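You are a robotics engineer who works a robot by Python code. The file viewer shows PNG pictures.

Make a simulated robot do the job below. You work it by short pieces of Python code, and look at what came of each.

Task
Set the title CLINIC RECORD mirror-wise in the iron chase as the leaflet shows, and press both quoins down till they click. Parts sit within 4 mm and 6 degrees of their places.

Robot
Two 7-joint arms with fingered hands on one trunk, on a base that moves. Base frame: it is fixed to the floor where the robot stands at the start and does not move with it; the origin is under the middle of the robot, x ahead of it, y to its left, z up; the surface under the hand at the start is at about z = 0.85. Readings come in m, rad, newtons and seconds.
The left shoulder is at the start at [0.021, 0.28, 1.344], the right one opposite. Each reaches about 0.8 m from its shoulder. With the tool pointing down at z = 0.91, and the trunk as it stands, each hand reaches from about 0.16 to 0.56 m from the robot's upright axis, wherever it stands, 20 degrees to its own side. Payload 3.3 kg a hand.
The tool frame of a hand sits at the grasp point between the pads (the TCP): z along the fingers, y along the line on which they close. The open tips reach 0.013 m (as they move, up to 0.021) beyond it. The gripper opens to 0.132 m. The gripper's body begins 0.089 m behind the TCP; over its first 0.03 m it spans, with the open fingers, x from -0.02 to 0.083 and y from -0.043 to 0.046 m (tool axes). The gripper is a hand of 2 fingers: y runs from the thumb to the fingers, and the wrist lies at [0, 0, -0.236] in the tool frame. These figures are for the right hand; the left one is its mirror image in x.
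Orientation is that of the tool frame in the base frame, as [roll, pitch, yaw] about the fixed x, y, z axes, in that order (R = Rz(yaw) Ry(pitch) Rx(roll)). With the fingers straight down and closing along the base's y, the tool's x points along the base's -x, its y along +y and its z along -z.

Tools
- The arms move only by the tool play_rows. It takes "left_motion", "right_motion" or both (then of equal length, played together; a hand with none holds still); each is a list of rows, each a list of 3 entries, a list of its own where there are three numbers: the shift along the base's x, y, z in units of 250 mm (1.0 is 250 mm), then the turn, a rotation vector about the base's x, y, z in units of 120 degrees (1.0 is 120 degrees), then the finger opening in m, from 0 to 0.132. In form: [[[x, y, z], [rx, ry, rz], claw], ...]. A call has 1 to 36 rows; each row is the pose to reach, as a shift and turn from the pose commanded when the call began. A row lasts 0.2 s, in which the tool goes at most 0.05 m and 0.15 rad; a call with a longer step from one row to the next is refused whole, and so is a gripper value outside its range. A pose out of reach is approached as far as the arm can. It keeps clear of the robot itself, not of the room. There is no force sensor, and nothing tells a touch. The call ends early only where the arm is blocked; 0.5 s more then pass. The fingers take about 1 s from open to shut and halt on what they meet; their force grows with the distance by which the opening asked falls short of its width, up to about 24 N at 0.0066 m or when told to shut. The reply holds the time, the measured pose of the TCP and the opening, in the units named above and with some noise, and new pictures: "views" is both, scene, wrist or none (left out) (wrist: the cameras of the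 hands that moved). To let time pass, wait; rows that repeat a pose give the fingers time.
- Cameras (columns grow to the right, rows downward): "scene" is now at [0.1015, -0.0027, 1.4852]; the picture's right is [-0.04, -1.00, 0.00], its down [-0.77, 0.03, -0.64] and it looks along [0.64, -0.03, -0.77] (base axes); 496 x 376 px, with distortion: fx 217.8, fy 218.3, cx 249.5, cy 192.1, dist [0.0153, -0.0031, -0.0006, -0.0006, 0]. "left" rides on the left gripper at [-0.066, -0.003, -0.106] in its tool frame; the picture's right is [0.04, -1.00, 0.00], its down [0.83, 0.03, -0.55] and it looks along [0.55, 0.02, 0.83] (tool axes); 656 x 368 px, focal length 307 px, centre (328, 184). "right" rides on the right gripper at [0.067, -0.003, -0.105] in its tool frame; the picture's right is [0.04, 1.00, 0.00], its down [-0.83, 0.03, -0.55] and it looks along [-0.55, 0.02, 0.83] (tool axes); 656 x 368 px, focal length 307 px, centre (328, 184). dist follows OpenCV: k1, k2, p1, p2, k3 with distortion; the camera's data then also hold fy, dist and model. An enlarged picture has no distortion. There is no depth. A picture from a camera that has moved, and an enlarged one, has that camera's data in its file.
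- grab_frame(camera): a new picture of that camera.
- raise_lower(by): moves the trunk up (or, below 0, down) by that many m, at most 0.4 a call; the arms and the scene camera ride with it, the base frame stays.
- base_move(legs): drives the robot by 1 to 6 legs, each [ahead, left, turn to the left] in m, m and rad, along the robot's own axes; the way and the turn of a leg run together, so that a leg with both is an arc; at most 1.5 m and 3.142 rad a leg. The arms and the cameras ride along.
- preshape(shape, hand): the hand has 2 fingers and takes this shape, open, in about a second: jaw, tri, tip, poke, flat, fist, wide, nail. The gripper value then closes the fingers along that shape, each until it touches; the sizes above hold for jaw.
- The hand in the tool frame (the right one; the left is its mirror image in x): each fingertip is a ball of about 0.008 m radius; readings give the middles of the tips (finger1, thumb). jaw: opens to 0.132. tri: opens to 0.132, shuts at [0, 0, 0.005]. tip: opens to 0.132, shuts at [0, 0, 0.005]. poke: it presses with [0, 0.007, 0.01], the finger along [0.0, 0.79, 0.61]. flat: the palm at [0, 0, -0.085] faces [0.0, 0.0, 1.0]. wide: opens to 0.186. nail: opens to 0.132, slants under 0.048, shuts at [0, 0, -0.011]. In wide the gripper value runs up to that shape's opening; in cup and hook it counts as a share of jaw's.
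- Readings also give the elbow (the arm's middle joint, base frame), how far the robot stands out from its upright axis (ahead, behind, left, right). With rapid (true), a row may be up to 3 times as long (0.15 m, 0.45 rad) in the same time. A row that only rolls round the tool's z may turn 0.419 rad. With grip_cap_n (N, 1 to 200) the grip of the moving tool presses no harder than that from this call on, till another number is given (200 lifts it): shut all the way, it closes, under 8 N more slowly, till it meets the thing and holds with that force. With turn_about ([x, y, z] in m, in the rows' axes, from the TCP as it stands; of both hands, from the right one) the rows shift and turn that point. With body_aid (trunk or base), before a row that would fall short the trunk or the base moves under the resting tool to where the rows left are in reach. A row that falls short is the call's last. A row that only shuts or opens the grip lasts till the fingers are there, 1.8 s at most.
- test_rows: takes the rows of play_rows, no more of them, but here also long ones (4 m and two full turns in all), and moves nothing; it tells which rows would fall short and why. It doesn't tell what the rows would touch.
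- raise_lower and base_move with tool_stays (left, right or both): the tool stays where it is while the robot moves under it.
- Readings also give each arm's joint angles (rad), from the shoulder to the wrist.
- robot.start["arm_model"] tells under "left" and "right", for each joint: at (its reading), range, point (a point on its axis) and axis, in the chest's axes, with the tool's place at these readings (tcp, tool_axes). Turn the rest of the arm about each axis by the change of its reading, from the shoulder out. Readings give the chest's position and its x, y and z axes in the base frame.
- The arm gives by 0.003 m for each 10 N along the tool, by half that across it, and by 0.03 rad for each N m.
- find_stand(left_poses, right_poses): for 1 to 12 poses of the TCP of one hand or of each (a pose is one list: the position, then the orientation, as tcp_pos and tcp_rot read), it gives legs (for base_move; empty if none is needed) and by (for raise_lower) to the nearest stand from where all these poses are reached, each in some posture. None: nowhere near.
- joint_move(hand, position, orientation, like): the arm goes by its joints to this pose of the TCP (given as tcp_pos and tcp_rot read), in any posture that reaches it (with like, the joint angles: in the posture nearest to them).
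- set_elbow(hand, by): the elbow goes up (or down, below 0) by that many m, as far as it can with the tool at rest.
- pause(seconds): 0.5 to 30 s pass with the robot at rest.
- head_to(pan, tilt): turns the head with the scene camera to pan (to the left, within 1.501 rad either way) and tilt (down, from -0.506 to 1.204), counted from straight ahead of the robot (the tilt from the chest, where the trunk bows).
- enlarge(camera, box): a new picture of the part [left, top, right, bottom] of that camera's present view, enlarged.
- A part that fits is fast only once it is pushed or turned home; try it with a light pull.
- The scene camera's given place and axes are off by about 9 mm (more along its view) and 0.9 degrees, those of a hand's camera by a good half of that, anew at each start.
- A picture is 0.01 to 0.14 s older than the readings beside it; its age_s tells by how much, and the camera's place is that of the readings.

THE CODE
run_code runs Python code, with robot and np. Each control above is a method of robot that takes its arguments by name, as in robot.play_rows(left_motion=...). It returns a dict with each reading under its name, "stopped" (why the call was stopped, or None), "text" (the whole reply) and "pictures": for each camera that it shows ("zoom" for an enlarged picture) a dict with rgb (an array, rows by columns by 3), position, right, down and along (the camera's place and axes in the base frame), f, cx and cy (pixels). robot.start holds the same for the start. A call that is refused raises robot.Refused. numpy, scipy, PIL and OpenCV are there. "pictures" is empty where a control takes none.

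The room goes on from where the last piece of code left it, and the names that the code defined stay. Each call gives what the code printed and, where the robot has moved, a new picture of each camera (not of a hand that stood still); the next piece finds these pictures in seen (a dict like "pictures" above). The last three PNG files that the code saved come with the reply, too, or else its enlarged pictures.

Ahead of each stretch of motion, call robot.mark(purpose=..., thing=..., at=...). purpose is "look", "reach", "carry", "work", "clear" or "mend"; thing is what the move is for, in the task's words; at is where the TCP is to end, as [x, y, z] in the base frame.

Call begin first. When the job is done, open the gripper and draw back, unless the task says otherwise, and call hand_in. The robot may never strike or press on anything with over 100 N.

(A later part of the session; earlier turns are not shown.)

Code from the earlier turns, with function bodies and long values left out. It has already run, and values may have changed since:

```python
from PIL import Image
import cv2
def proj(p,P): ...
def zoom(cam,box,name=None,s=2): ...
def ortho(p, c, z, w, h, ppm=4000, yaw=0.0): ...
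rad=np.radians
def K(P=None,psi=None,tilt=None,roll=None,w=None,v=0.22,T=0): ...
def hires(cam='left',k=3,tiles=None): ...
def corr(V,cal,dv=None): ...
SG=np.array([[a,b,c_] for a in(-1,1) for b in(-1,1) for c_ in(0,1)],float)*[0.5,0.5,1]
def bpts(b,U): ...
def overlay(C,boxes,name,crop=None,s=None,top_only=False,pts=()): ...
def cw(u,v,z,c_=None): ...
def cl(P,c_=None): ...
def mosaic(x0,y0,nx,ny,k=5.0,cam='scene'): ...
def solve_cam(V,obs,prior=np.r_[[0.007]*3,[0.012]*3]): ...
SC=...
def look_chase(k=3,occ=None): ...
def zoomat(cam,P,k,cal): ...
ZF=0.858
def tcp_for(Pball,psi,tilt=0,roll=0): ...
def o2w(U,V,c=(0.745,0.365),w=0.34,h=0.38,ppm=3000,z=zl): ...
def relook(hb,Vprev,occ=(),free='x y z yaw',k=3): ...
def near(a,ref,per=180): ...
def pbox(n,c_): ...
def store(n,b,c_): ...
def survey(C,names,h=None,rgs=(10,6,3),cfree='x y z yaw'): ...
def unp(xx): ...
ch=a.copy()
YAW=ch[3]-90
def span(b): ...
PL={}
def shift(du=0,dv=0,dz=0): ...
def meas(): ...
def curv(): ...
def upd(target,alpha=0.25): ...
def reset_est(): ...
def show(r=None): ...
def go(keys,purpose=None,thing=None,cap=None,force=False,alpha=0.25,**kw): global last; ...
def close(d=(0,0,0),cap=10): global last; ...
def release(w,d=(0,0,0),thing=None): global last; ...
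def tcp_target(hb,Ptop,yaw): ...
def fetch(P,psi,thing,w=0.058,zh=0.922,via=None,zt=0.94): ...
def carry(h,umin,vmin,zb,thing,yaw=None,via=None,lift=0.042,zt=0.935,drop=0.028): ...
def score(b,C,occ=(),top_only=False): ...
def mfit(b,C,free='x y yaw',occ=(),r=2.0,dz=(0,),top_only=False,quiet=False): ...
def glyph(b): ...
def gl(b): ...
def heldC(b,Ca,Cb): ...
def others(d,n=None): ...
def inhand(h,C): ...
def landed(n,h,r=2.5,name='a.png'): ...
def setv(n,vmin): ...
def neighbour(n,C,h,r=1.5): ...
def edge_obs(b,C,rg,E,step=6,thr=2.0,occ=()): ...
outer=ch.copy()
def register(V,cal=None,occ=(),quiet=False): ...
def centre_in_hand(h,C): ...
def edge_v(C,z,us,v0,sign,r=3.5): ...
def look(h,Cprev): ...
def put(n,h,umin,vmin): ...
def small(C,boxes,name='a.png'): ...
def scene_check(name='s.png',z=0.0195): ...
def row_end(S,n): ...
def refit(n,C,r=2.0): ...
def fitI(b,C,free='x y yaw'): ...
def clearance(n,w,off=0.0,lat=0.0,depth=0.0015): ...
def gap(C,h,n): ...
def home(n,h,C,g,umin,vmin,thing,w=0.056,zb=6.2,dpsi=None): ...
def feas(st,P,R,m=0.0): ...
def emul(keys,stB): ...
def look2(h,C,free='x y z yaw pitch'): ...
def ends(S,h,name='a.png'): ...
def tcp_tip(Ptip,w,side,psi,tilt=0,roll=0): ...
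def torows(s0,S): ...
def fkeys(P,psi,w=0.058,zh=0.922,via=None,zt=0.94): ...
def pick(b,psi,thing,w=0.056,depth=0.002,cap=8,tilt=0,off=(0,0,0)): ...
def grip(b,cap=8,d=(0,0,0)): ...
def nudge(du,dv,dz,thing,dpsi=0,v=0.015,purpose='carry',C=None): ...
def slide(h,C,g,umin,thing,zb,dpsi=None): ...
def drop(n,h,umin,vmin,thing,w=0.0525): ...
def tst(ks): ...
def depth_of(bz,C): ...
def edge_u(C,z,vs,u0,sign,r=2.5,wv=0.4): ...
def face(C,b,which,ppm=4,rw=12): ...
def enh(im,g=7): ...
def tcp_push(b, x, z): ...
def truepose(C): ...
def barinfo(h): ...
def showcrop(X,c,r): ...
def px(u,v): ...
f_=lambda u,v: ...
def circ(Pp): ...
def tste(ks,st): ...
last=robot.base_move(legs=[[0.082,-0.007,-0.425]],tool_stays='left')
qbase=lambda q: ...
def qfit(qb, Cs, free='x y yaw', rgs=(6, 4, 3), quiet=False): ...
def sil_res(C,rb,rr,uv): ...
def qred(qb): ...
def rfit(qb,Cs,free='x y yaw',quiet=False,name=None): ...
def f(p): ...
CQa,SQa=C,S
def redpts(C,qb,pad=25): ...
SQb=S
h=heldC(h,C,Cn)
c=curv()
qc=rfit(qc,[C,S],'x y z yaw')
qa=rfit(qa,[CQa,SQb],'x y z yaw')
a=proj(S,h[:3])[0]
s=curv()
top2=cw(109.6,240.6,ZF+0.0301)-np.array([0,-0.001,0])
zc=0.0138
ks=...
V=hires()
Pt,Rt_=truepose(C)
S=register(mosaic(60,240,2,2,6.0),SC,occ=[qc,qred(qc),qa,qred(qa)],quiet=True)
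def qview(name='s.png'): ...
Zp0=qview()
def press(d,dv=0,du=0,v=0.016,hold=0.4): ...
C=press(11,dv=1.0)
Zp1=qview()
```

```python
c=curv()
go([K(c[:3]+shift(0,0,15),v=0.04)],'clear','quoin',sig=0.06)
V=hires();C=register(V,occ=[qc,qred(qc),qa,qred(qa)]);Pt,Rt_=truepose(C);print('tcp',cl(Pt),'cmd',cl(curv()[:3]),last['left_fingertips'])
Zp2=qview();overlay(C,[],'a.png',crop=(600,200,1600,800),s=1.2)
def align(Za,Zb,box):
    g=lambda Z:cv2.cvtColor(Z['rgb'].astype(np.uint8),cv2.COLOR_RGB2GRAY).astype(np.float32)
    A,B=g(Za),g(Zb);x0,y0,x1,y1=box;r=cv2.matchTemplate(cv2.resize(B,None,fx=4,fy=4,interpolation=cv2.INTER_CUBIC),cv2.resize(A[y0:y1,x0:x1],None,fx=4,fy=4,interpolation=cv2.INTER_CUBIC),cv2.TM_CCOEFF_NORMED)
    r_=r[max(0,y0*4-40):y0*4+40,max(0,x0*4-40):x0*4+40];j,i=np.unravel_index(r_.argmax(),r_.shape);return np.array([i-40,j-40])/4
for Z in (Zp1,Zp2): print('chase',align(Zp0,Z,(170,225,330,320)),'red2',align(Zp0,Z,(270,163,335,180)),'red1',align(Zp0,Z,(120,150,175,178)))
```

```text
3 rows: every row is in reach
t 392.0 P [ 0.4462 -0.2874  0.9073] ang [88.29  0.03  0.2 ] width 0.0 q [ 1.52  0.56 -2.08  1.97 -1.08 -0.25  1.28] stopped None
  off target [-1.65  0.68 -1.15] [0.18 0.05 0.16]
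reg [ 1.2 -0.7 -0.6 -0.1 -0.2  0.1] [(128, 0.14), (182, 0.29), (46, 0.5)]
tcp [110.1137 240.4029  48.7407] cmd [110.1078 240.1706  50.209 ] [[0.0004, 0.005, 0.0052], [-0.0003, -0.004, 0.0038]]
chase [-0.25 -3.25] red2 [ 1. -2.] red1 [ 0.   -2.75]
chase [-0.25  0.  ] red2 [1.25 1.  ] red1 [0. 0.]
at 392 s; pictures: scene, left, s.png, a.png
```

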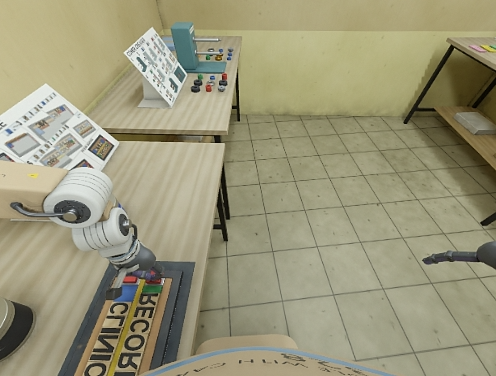

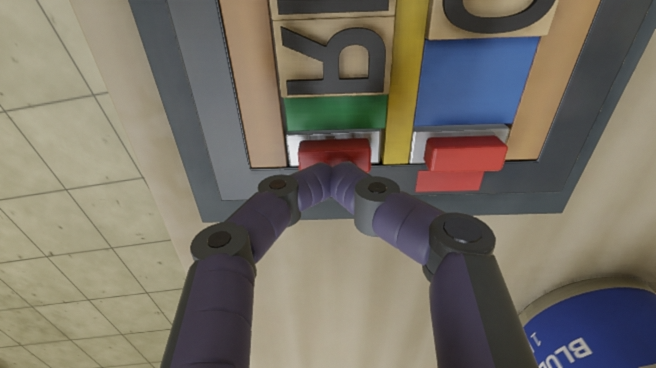

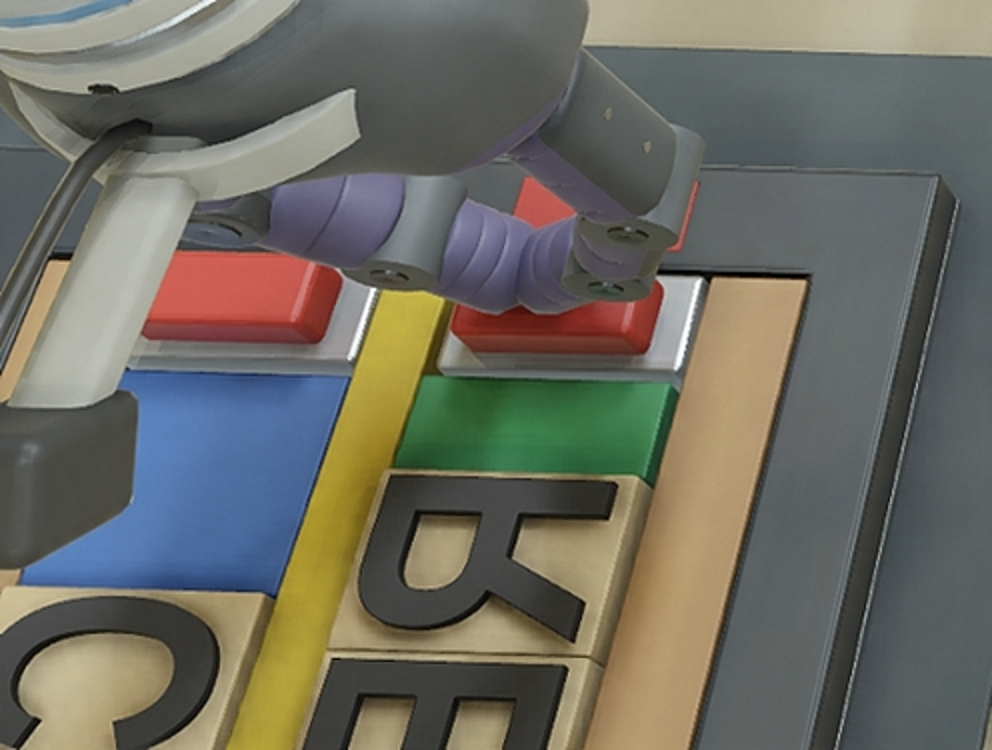

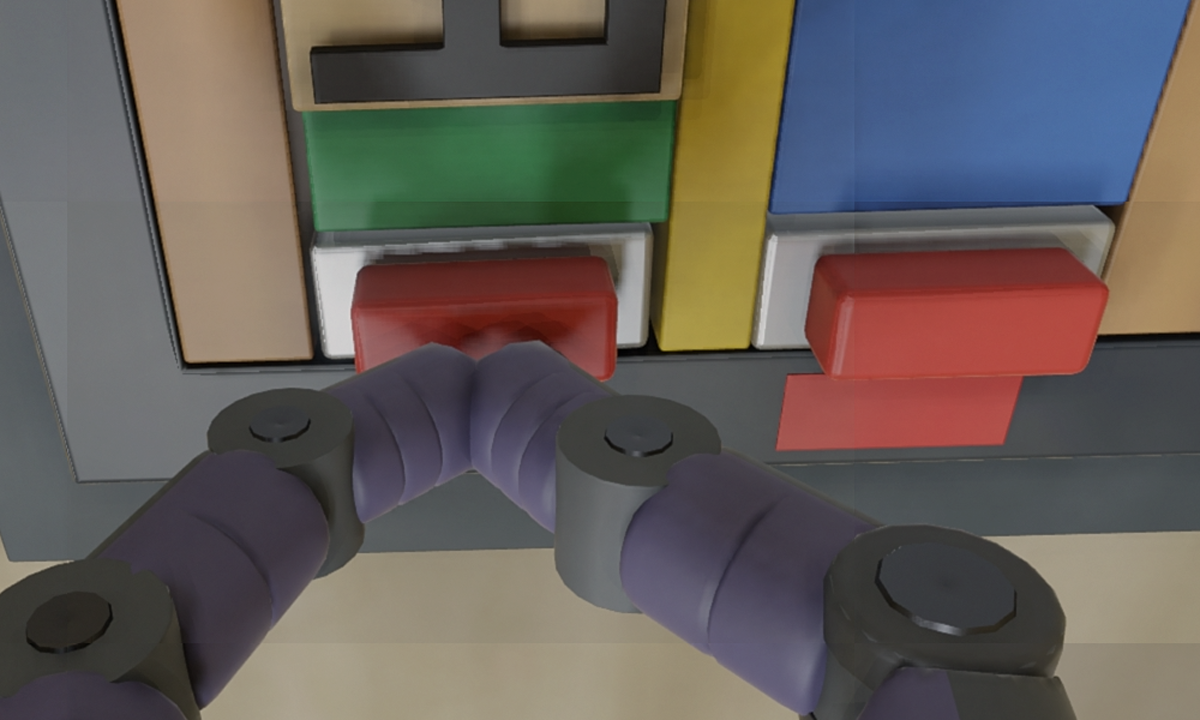

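```python
c=curv();d=np.array([45.2,240.9,45.5])-cl(Pt)*0.5-cl(c[:3])*0.5;d[2]=46.5-cl(c[:3])[2];print(d)
T=c[:3]+shift(*d)
go([K(c[:3]+shift(d[0]*0.15,0,3),v=0.07),K(T+shift(0,0,6),v=0.09),K(T,v=0.03)],'reach','quoin',sig=0.09)
V=hires();C=register(V,occ=[qc,qred(qc),qa,qred(qa)]);Pt,Rt_=truepose(C);print('tcp',cl(Pt),'cmd',cl(curv()[:3]));Cp3=C
Zp3=qview('b.png')
e=np.array([45.2,240.6])-cl(Pt)[:2];assert np.abs(e).max()<3
C=press(cl(Pt)[2]-45.3+11.0,du=e[0]*0.7,dv=e[1]*0.7)
Zp4=qview();overlay(C,[],'a.png',crop=(400,200,1400,800),s=1.2)
```

```text
[-64.9108   0.6133  -3.709 ]
6 rows: every row is in reach
t 393.5 P [ 0.5138 -0.2906  0.9025] ang [88.21 -0.22  0.22] width 0.0 q [ 1.54  0.76 -2.14  1.94 -1.02 -0.22  1.05] stopped None
  off target [ 1.49  0.18 -2.04] [ 0.05 -0.21  0.14]
reg [-0.7 -1.3  0.3 -0.8 -0.4  0.8] [(127, 0.62), (179, 0.17), (8, 0.87)]
tcp [ 44.3294 241.8807  44.7901] cmd [ 44.8262 240.7268  45.9888]
7 rows: every row is in reach
t 394.9 P [ 0.512  -0.291   0.9003] ang [88.21 -0.05  0.12] width 0.0 q [ 1.53  0.75 -2.13  1.93 -1.01 -0.23  1.04] stopped None
  off target [-0.03 -1.21  6.85] [0.04 0.01 0.01]
reg [-0.3 -0.1  0.2  0.4 -0.5  0.6] [(128, 0.47), (178, 0.16), (7, 0.78)]
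tcp [ 45.7067 241.1146  42.5421] cmd [ 45.4356 239.8303  35.4987] [[0.0004, 0.005, 0.0052], [-0.0003, -0.004, 0.0038]]
at 395 s; pictures: scene, left, b.png, s.png, a.png
```

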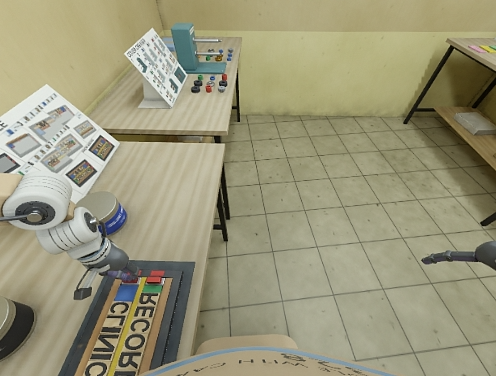

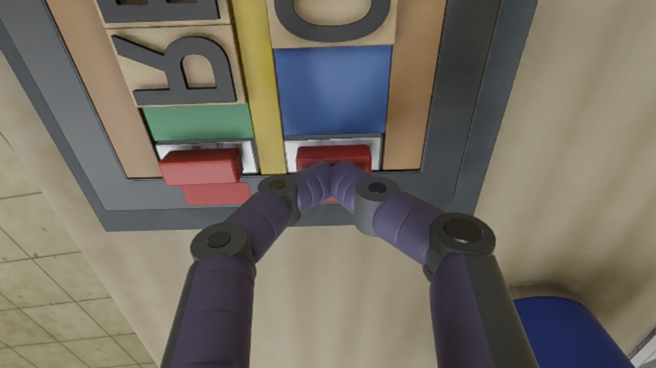

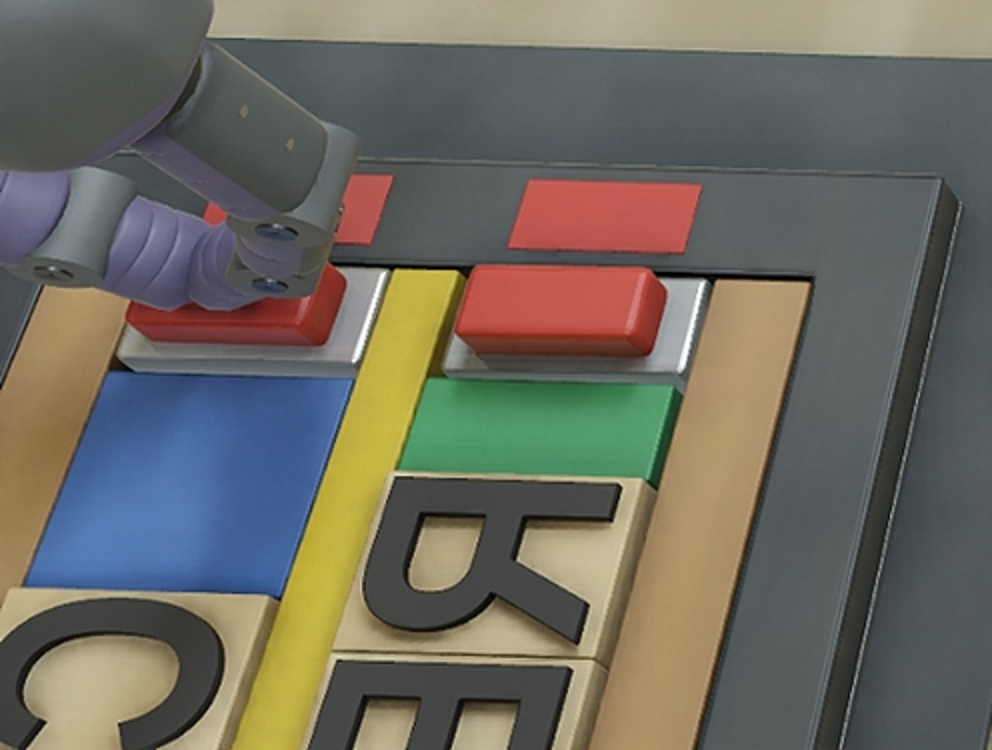

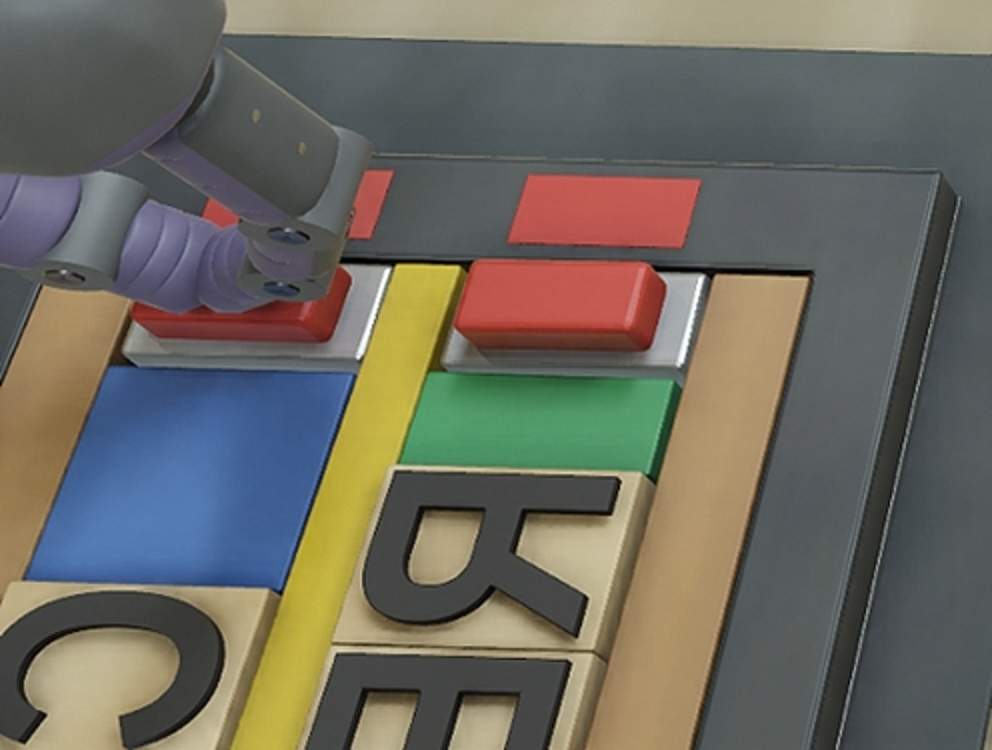

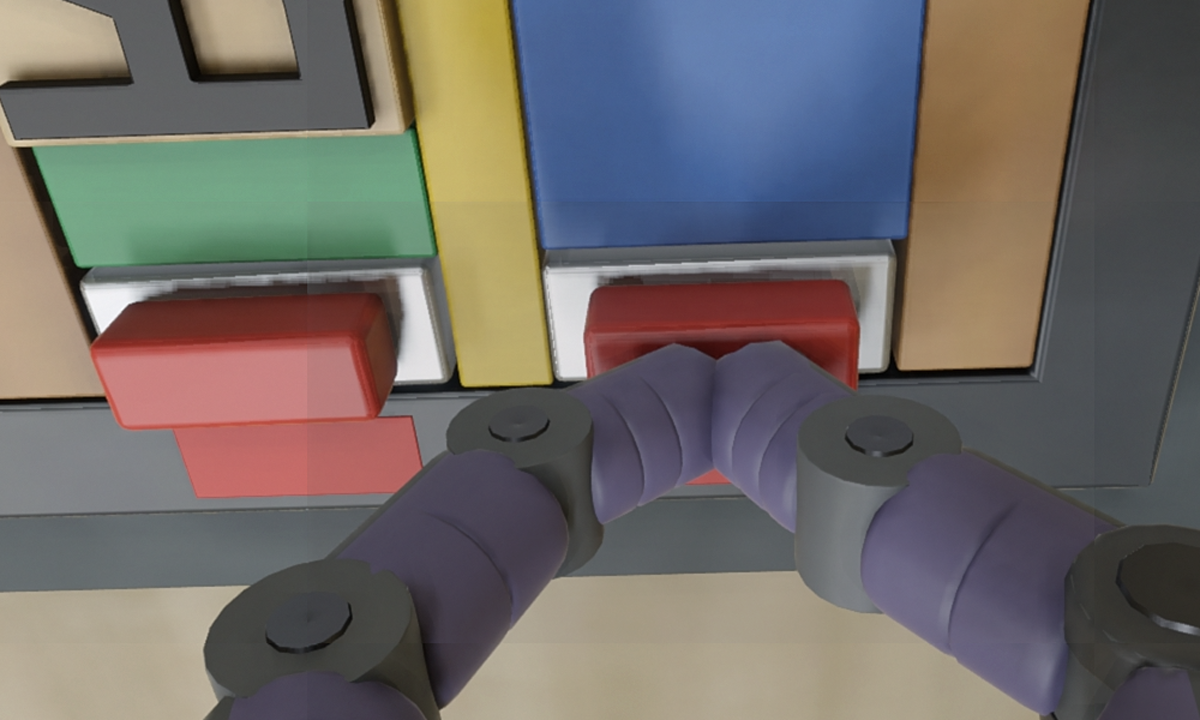

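```python
c=curv();Pt,Rt_=truepose(C)
def at(u,v,z): return cw(u,v,ZF+z/1000)-np.array([-0.0003,-0.0006,0.0])
go([K(c[:3]+shift(0,0,13.5),v=0.04),K(at(45.4,240.5,49.5),w=0.043,T=0.5),K(at(45.4,240.5,31.6),v=0.04)],'reach','quoin',sig=0.08)
V=hires();C=register(V,occ=[qc,qred(qc),qa,qred(qa)]);Pt,Rt_=truepose(C);print('tcp',cl(Pt),'cmd',cl(curv()[:3]))
Zp5=qview();overlay(C,[],'a.png',crop=(400,200,1400,800),s=1.2)
print('chase',align(Zp3,Zp5,(170,225,330,320)),'red1',align(Zp3,Zp5,(85,160,135,185)),'red2',align(Zp3,Zp5,(270,163,335,180)))
```

```text
8 rows: every row is in reach
t 397.5 P [ 0.5125 -0.2887  0.8909] ang [88.21 -0.15  0.14] width 0.0429 q [ 1.49  0.75 -2.13  1.91 -1.   -0.25  1.03] stopped None
  off target [0.12 1.15 1.33] [ 0.04 -0.09  0.03]
reg [-0.1 -1.6 -1.4 -0.3 -0.7  0.8] [(123, 0.48), (191, 0.24), (3, 0.27)]
tcp [ 45.112  240.3322  31.5069] cmd [ 45.0999 239.601   31.9328]
chase [ 0.   -0.25] red1 [-7.25  0.75] red2 [ 0.   -0.25]
at 398 s; pictures: scene, left, s.png, a.png
```

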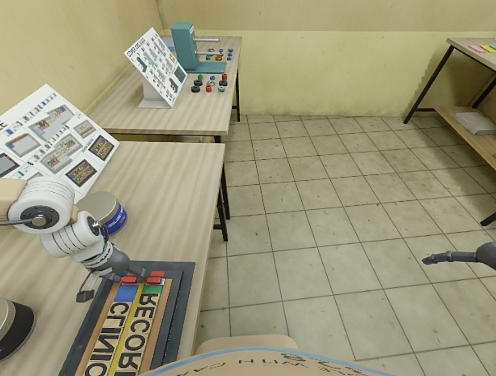

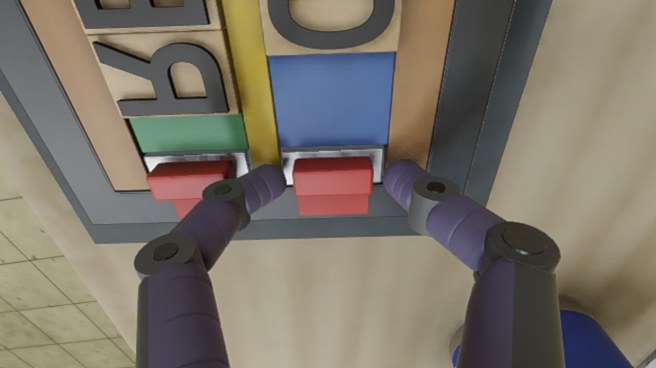

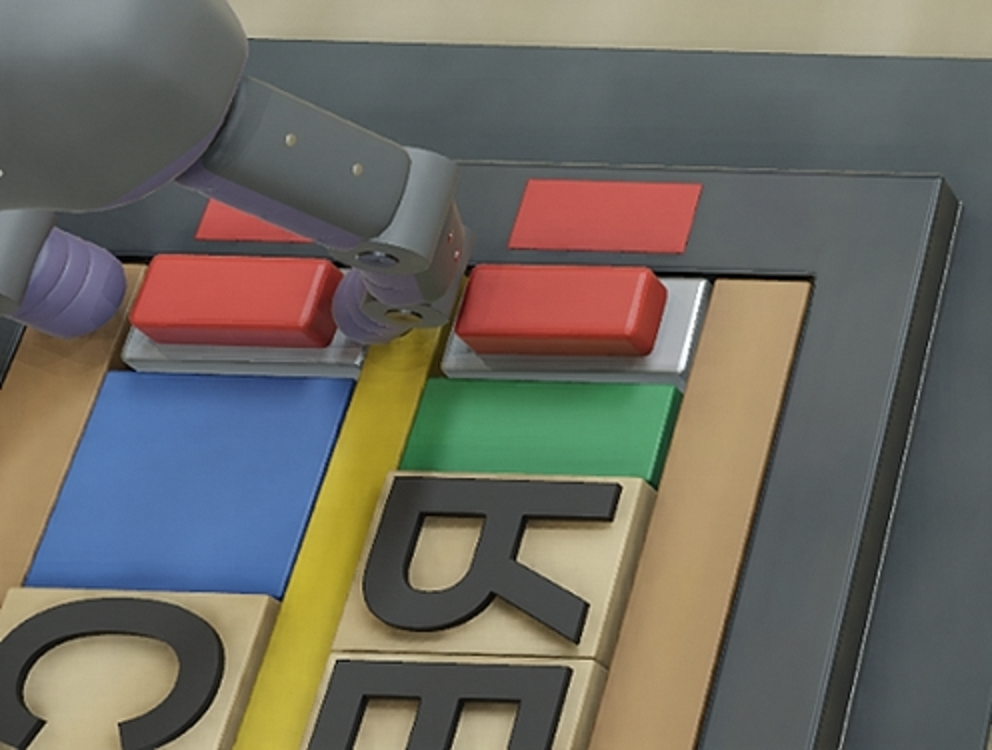

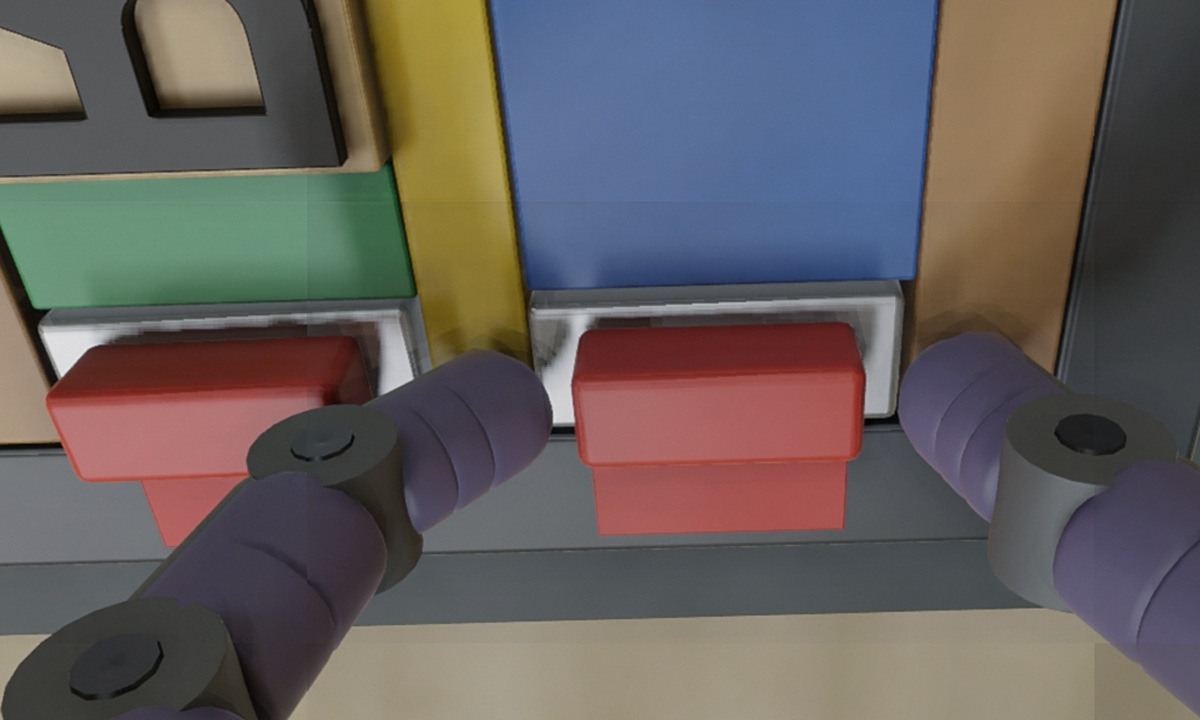

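```python
robot.mark(purpose='work',thing='quoin',at=[float(x) for x in curv()[:3]+[0,0,0.002]])
close(d=np.array([0,0,-0.0014]),cap=3.5)
Ca=register(hires(),occ=[qc,qred(qc),qa,qred(qa)],quiet=True);Za=qview('b.png');print(cl(truepose(Ca)[0]))
c=curv();go([K(c[:3]+[0,0,0.003],v=0.008)],'work','quoin',sig=0.06,alpha=0)
C=register(hires(),occ=[qc,qred(qc),qa,qred(qa)],quiet=True);Zb_=qview();print(cl(truepose(C)[0]),cl(curv()[:3]))
print('chase',align(Za,Zb_,(170,225,330,320)),'quoin',align(Za,Zb_,(75,163,150,180)),'vs open',align(Zp5,Zb_,(170,225,330,320)),align(Zp5,Zb_,(75,163,150,180)))
im=[ortho(X,cw(77,240,0)[:2],ZF+0.0154,0.05,0.15,7000,rad(YAW)) for X in (Ca,C)];Image.fromarray(np.hstack(im)).save('a.png')
```

```text
t 398.7 P [ 0.5122 -0.2883  0.8879] ang [88.25 -0.17  0.21] width 0.0332 q [ 1.49  0.75 -2.13  1.91 -0.99 -0.25  1.02] stopped None
  off [-0.19  1.3  -0.62]
[ 44.9223 240.4789  29.9969]
3 rows: every row is in reach
t 399.4 P [ 0.512  -0.2886  0.889 ] ang [88.23 -0.19  0.1 ] width 0.0325 q [ 1.49  0.75 -2.13  1.91 -1.   -0.25  1.03] stopped None
  off target [-0.35  0.6  -2.39] [ 0.04 -0.08 -0.04]
[ 45.3178 240.3791  31.486 ] [ 45.1579 239.2777  33.378 ]
chase [0.   0.25] quoin [-0.25  0.25] vs open [0.   0.25] [0.25 0.25]
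at 399 s; pictures: scene, left, b.png, s.png, a.png
```

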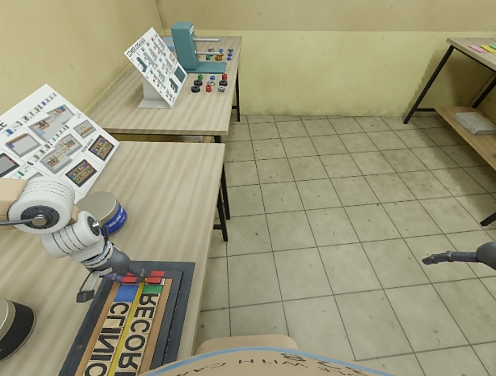

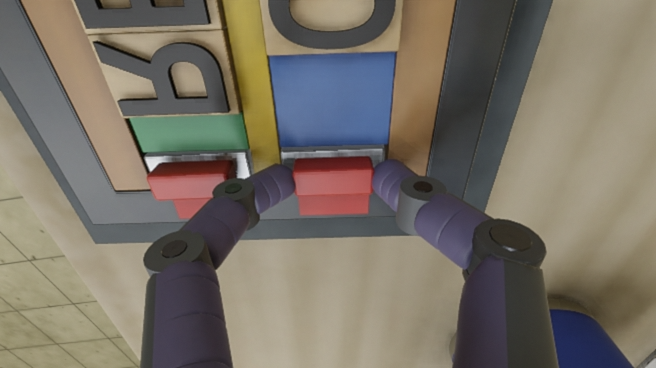

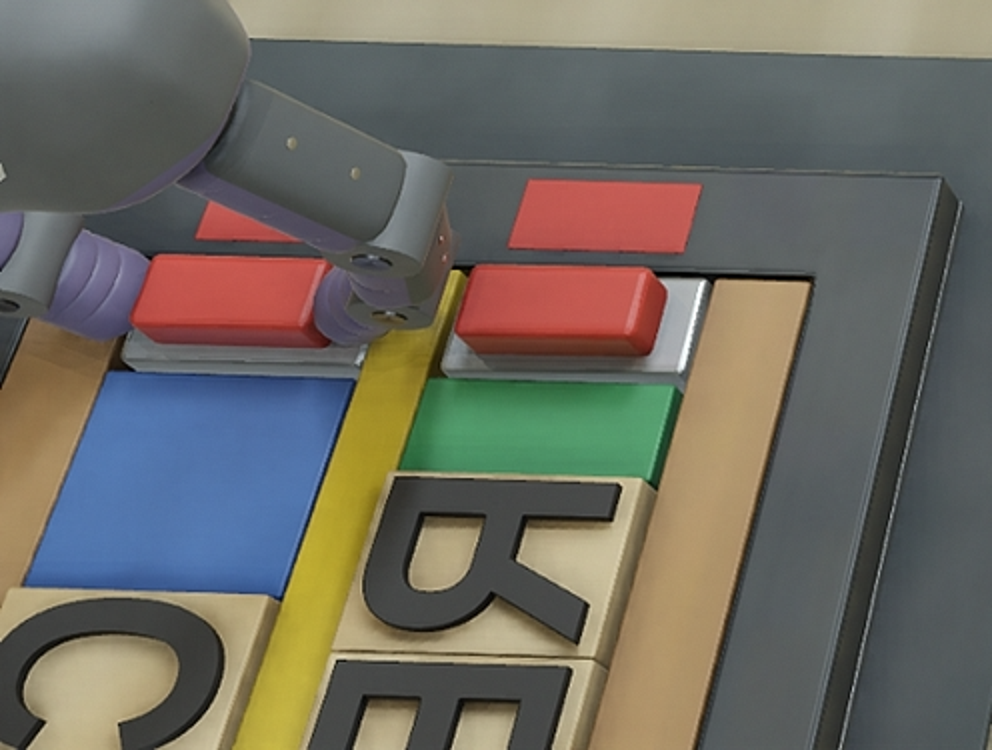

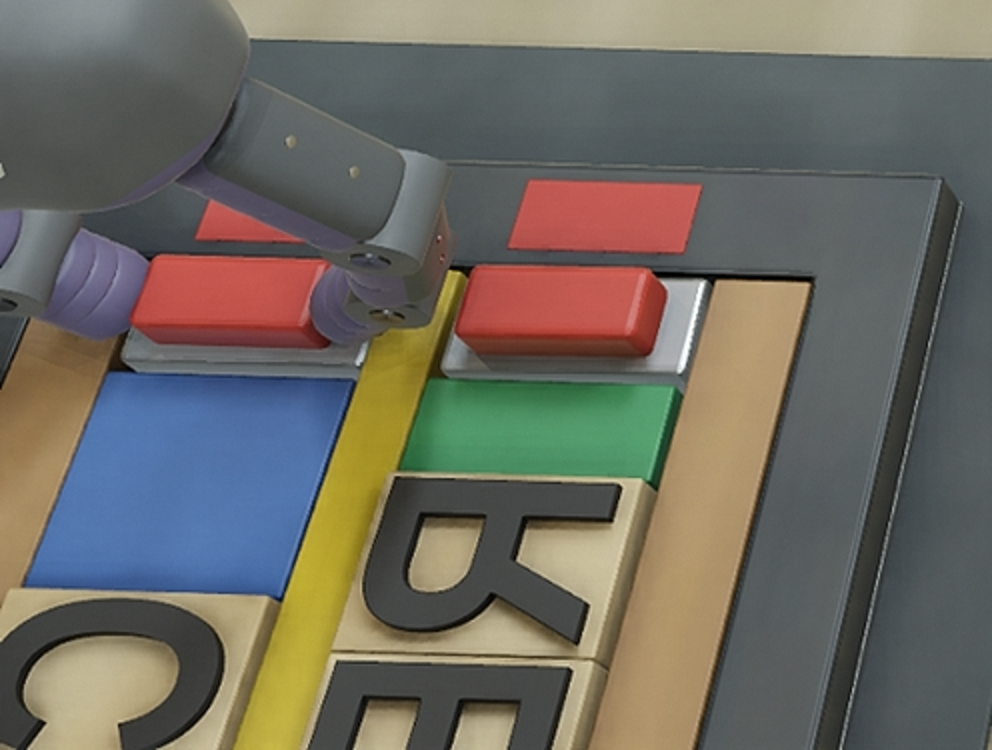

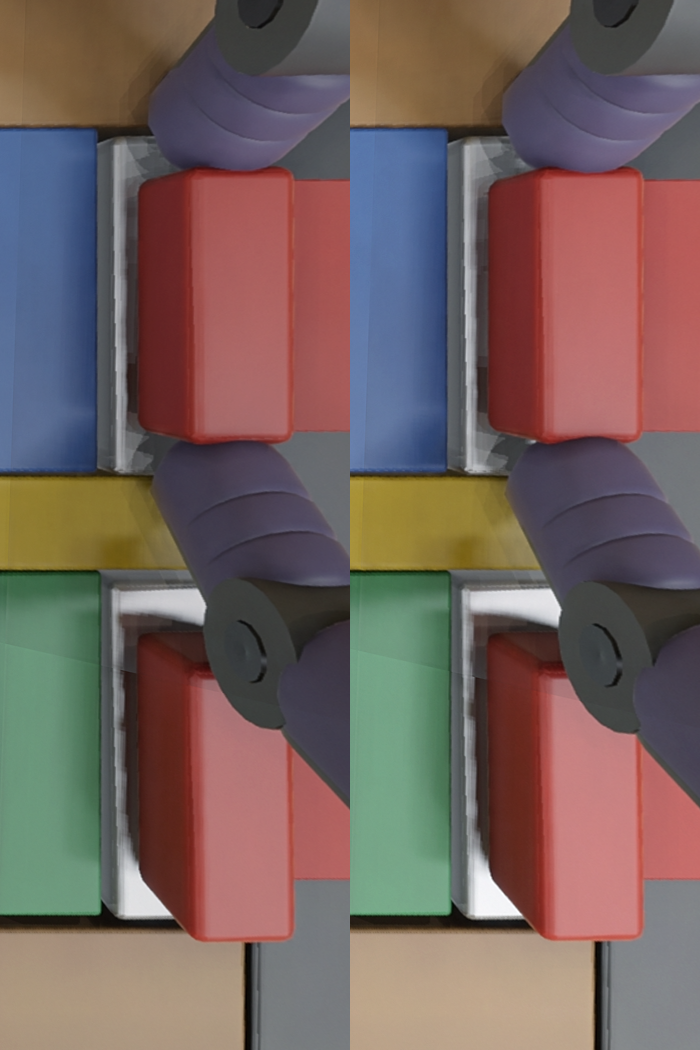

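```python
release(0.043,thing='quoin');c=curv()
go([K(c[:3]+shift(0,0,17),v=0.07),K(at(109.9,240.6,50.5),v=0.1),K(at(109.9,240.6,30.8),v=0.045)],'reach','quoin',sig=0.08)
C=register(hires(),occ=[qc,qred(qc),qa,qred(qa)],quiet=True);Pt,_=truepose(C);print(cl(Pt));Zp6=qview('b.png')
assert abs(cl(Pt)[0]-109.9)<2 and abs(cl(Pt)[1]-240.6)<2.5
dz=30.1-cl(Pt)[2];du=109.9-cl(Pt)[0]
robot.mark(purpose='work',thing='quoin',at=[float(x) for x in curv()[:3]+[0,0,0.002]])
close(d=shift(du,0,dz) if max(abs(dz),abs(du))>0.8 else (0,0,0),cap=3.5)
Ca=register(hires(),occ=[qc,qred(qc),qa,qred(qa)],quiet=True);Za=qview('b.png');print(cl(truepose(Ca)[0]))
c=curv();go([K(c[:3]+[0,0,0.003],v=0.008)],'work','quoin',sig=0.06,alpha=0)
C=register(hires(),occ=[qc,qred(qc),qa,qred(qa)],quiet=True);Zb_=qview();print(cl(truepose(C)[0]),cl(curv()[:3]))
print('chase',align(Za,Zb_,(170,225,330,320)),'quoin',align(Za,Zb_,(220,166,300,186)))
im=[ortho(X,cw(77,240,0)[:2],ZF+0.0154,0.05,0.15,7000,rad(YAW)) for X in (Ca,C)];Image.fromarray(np.hstack(im)).save('a.png')
```

```text
t 400.4 P [ 0.5121 -0.2885  0.8902] ang [88.25 -0.14  0.17] width 0.0425 q [ 1.5   0.75 -2.13  1.91 -1.   -0.25  1.03] stopped None
8 rows: every row is in reach
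t 402.3 P [ 0.4487 -0.2877  0.8884] ang [88.18 -0.22  0.15] width 0.0425 q [ 1.47  0.55 -2.1   1.92 -1.04 -0.27  1.24] stopped None
  off target [ 0.83  0.12 -0.45] [-0.03 -0.11  0.01]
[108.9552 240.8989  29.8897]
t 403.5 P [ 0.4469 -0.288   0.8878] ang [88.31 -0.14  0.13] width 0.0321 q [ 1.47  0.55 -2.1   1.92 -1.04 -0.27  1.24] stopped None
  off [-0.25 -0.3  -1.05]
[109.747  241.2854  29.6294]
3 rows: every row is in reach
t 404.3 P [ 0.4487 -0.2865  0.8892] ang [88.24 -0.21  0.17] width 0.0322 q [ 1.47  0.55 -2.09  1.92 -1.04 -0.27  1.25] stopped None
  off target [ 1.58  1.3  -2.47] [ 0.01 -0.07  0.02]
[109.4647 238.4293  32.1669] [110.4168 240.031   33.6346]
chase [0.   0.25] quoin [0.   0.25]
at 404 s; pictures: scene, left, b.png, s.png, a.png
```

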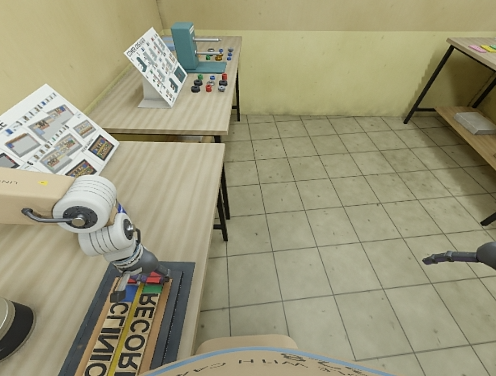

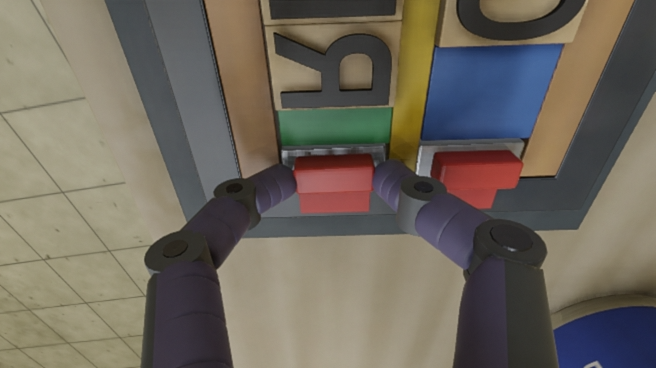

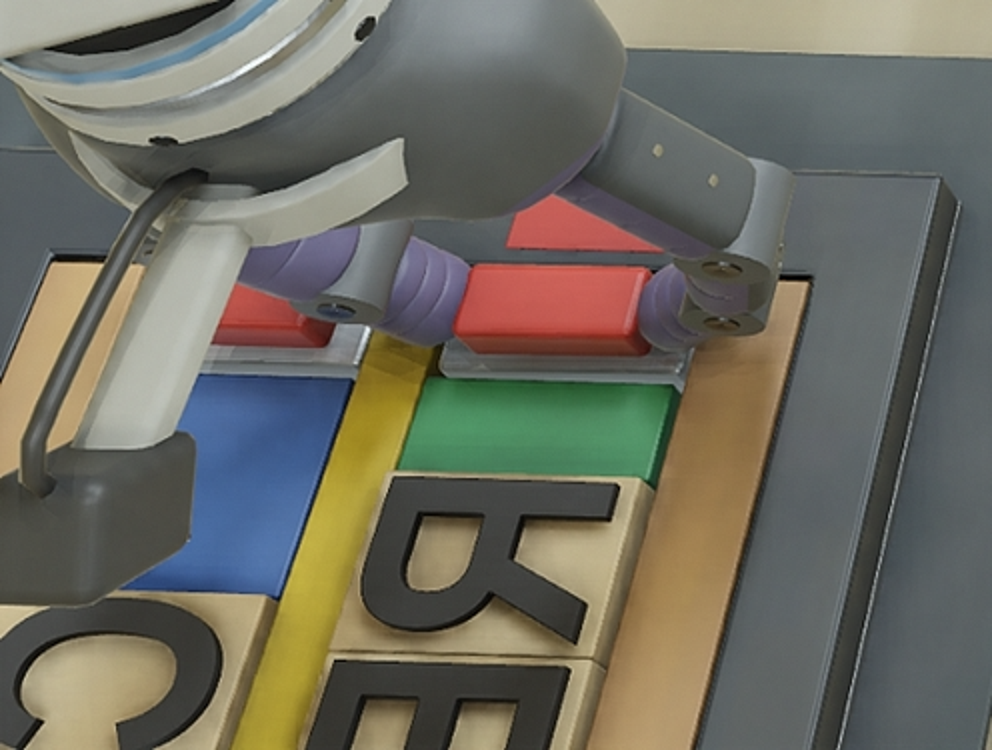

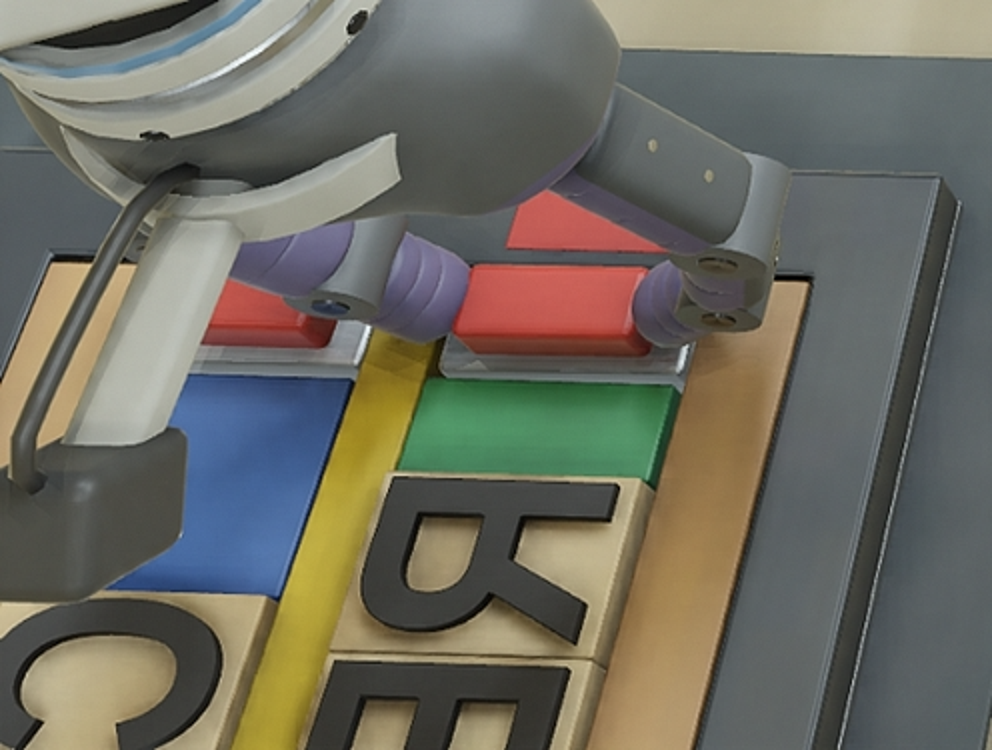

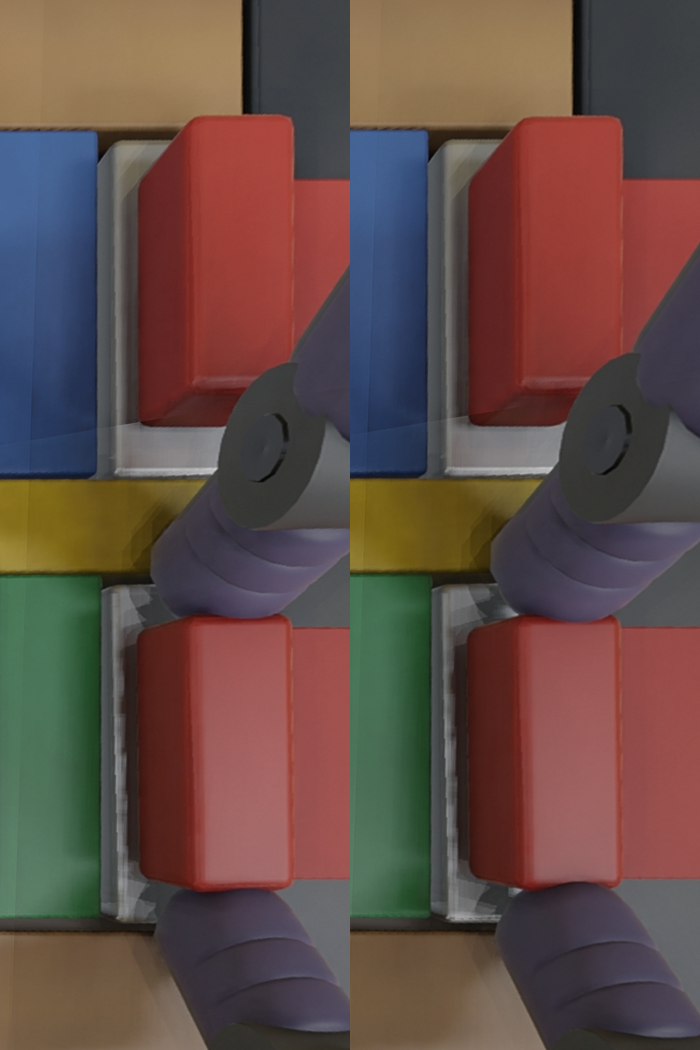

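```python
release(0.043,thing='quoin');c=curv()
go([K(c[:3]+[0,0,0.022],v=0.08),K(c[:3]+[0.02,-0.005,0.06],v=0.15,w=0.07),K([0.60,-0.32,1.02],w=0.11,v=0.18)],'clear','quoin',cap=200)
robot.mark(purpose='look',thing='chase',at=[float(x) for x in curv()[:3]])
last=robot.head_to(pan=0.95,tilt=1.05);p=last['pictures']['scene']
a=proj(corr(p,SC),bpts(outer,SG));print(a.min(0),a.max(0))
Image.fromarray(cv2.resize(p['rgb'].astype(np.uint8),None,fx=2.4,fy=2.4,interpolation=cv2.INTER_CUBIC)).save('s.png')
```

```text
t 405.3 P [ 0.4476 -0.2878  0.8922] ang [88.29 -0.07  0.2 ] width 0.0419 q [ 1.48  0.55 -2.09  1.92 -1.05 -0.27  1.25] stopped None
9 rows: every row is in reach
t 407.7 P [ 0.6011 -0.3213  1.0196] ang [88.27 -0.15  0.23] width 0.111 q [ 1.88  1.01 -2.07  1.91 -1.29  0.08  0.8 ] stopped None
  off target [ 1.11 -1.3  -0.36] [ 0.03 -0.02  0.07]
[181.8892 170.3924] [302.0506 274.215 ]
at 409 s; pictures: scene, left, s.png
```

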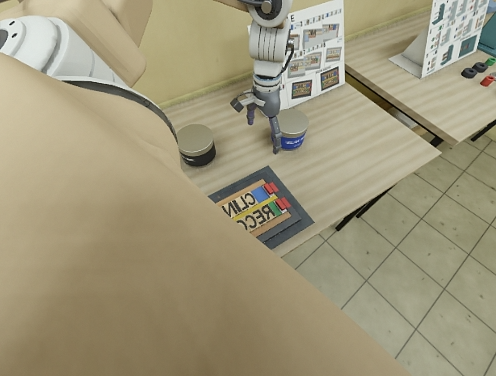

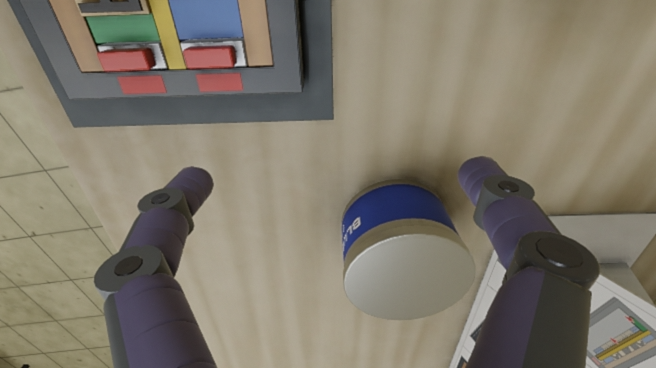

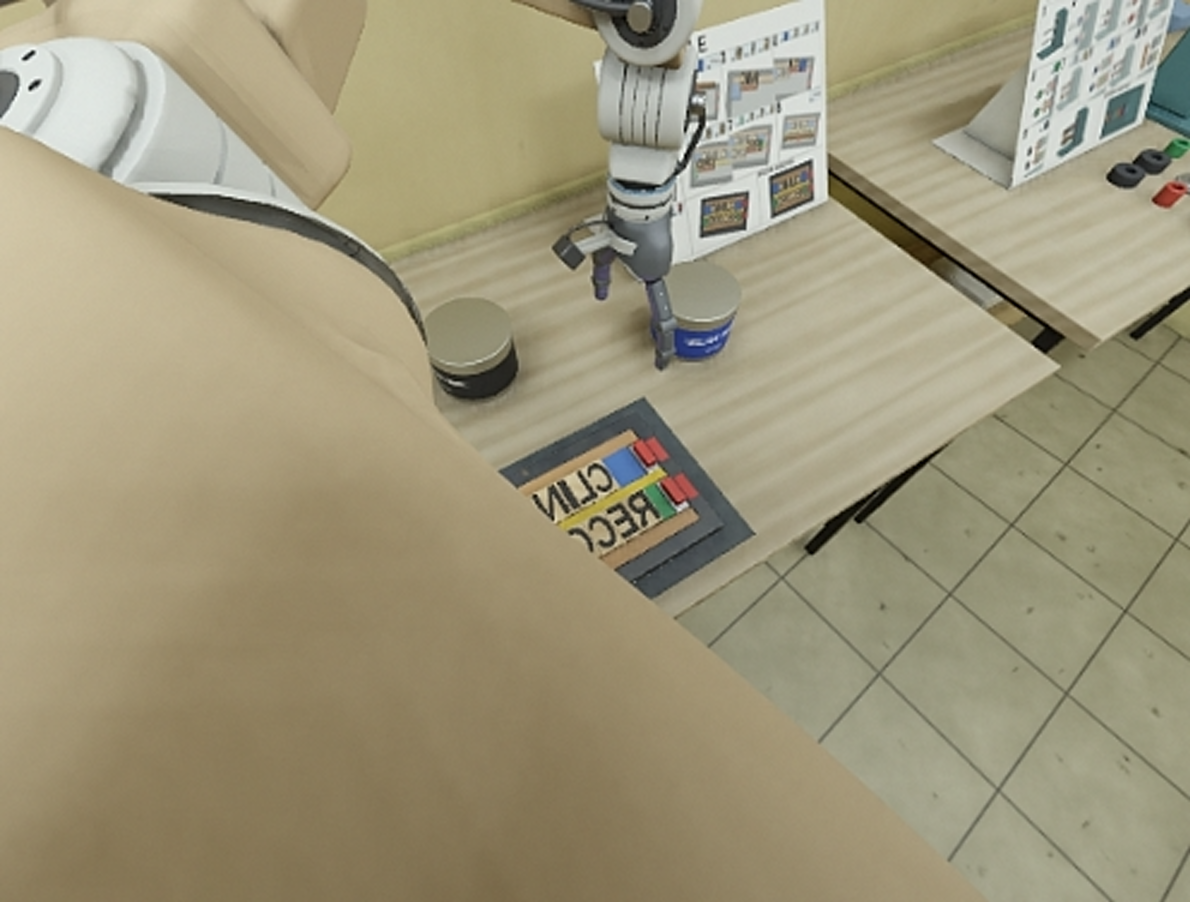

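```python
Zf=corr(zoom('scene',[205,160,321,248]),SC)
Image.fromarray(Zf['rgb'].astype(np.uint8)).resize((992,750),Image.BICUBIC).save('z.png')
im=ortho(SQb,ch[:2],ZF+0.0175,0.30,0.19,3600,rad(YAW));Image.fromarray(im).save('s.png')
for n,b in sorted(PL.items(),key=lambda kv:(round(cl(kv[1][:3])[0]/20),cl(kv[1][:3])[1])): print(n,cl(b[:3])[:2].round(1))
```

```text
bar1 [ 10.4 125. ]
blue1 [44.9 20.6]
C1 [44.9 55.4]
I1 [44.9 78.2]
N [ 44.9 102.3]
I2 [ 44.9 127.4]
L [ 44.9 146.8]
C2 [ 44.9 173.8]
blue2 [ 44.9 209.2]
qa [ 45.2 240.8]
yellow [ 77.1 125.5]
green1 [108.9   9.8]
D [108.   37.5]
R1 [108.2  72.6]
O [108.1 105.6]
C3 [108.2 137.2]
E [108.2 165.7]
R2 [108.4 195. ]
green2 [108.9 219.9]
qc [109.7 240.9]
bar2 [143.9 125.5]
at 409 s; pictures: z.png, s.png
```

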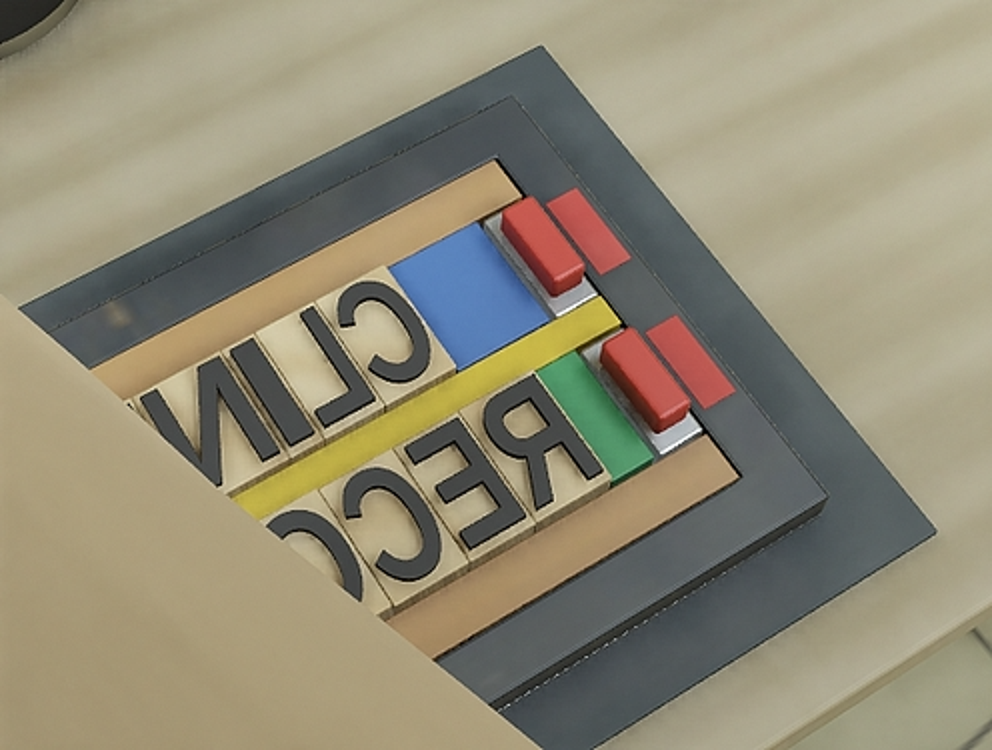

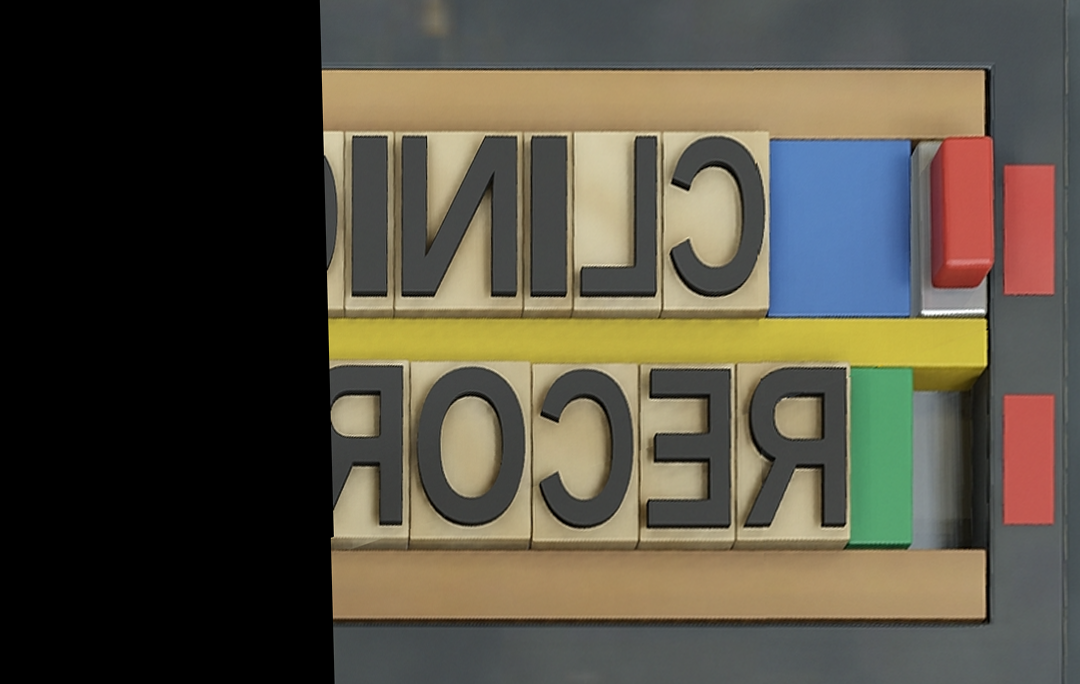

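Request:
hand_in()

```text
Handed in.
```

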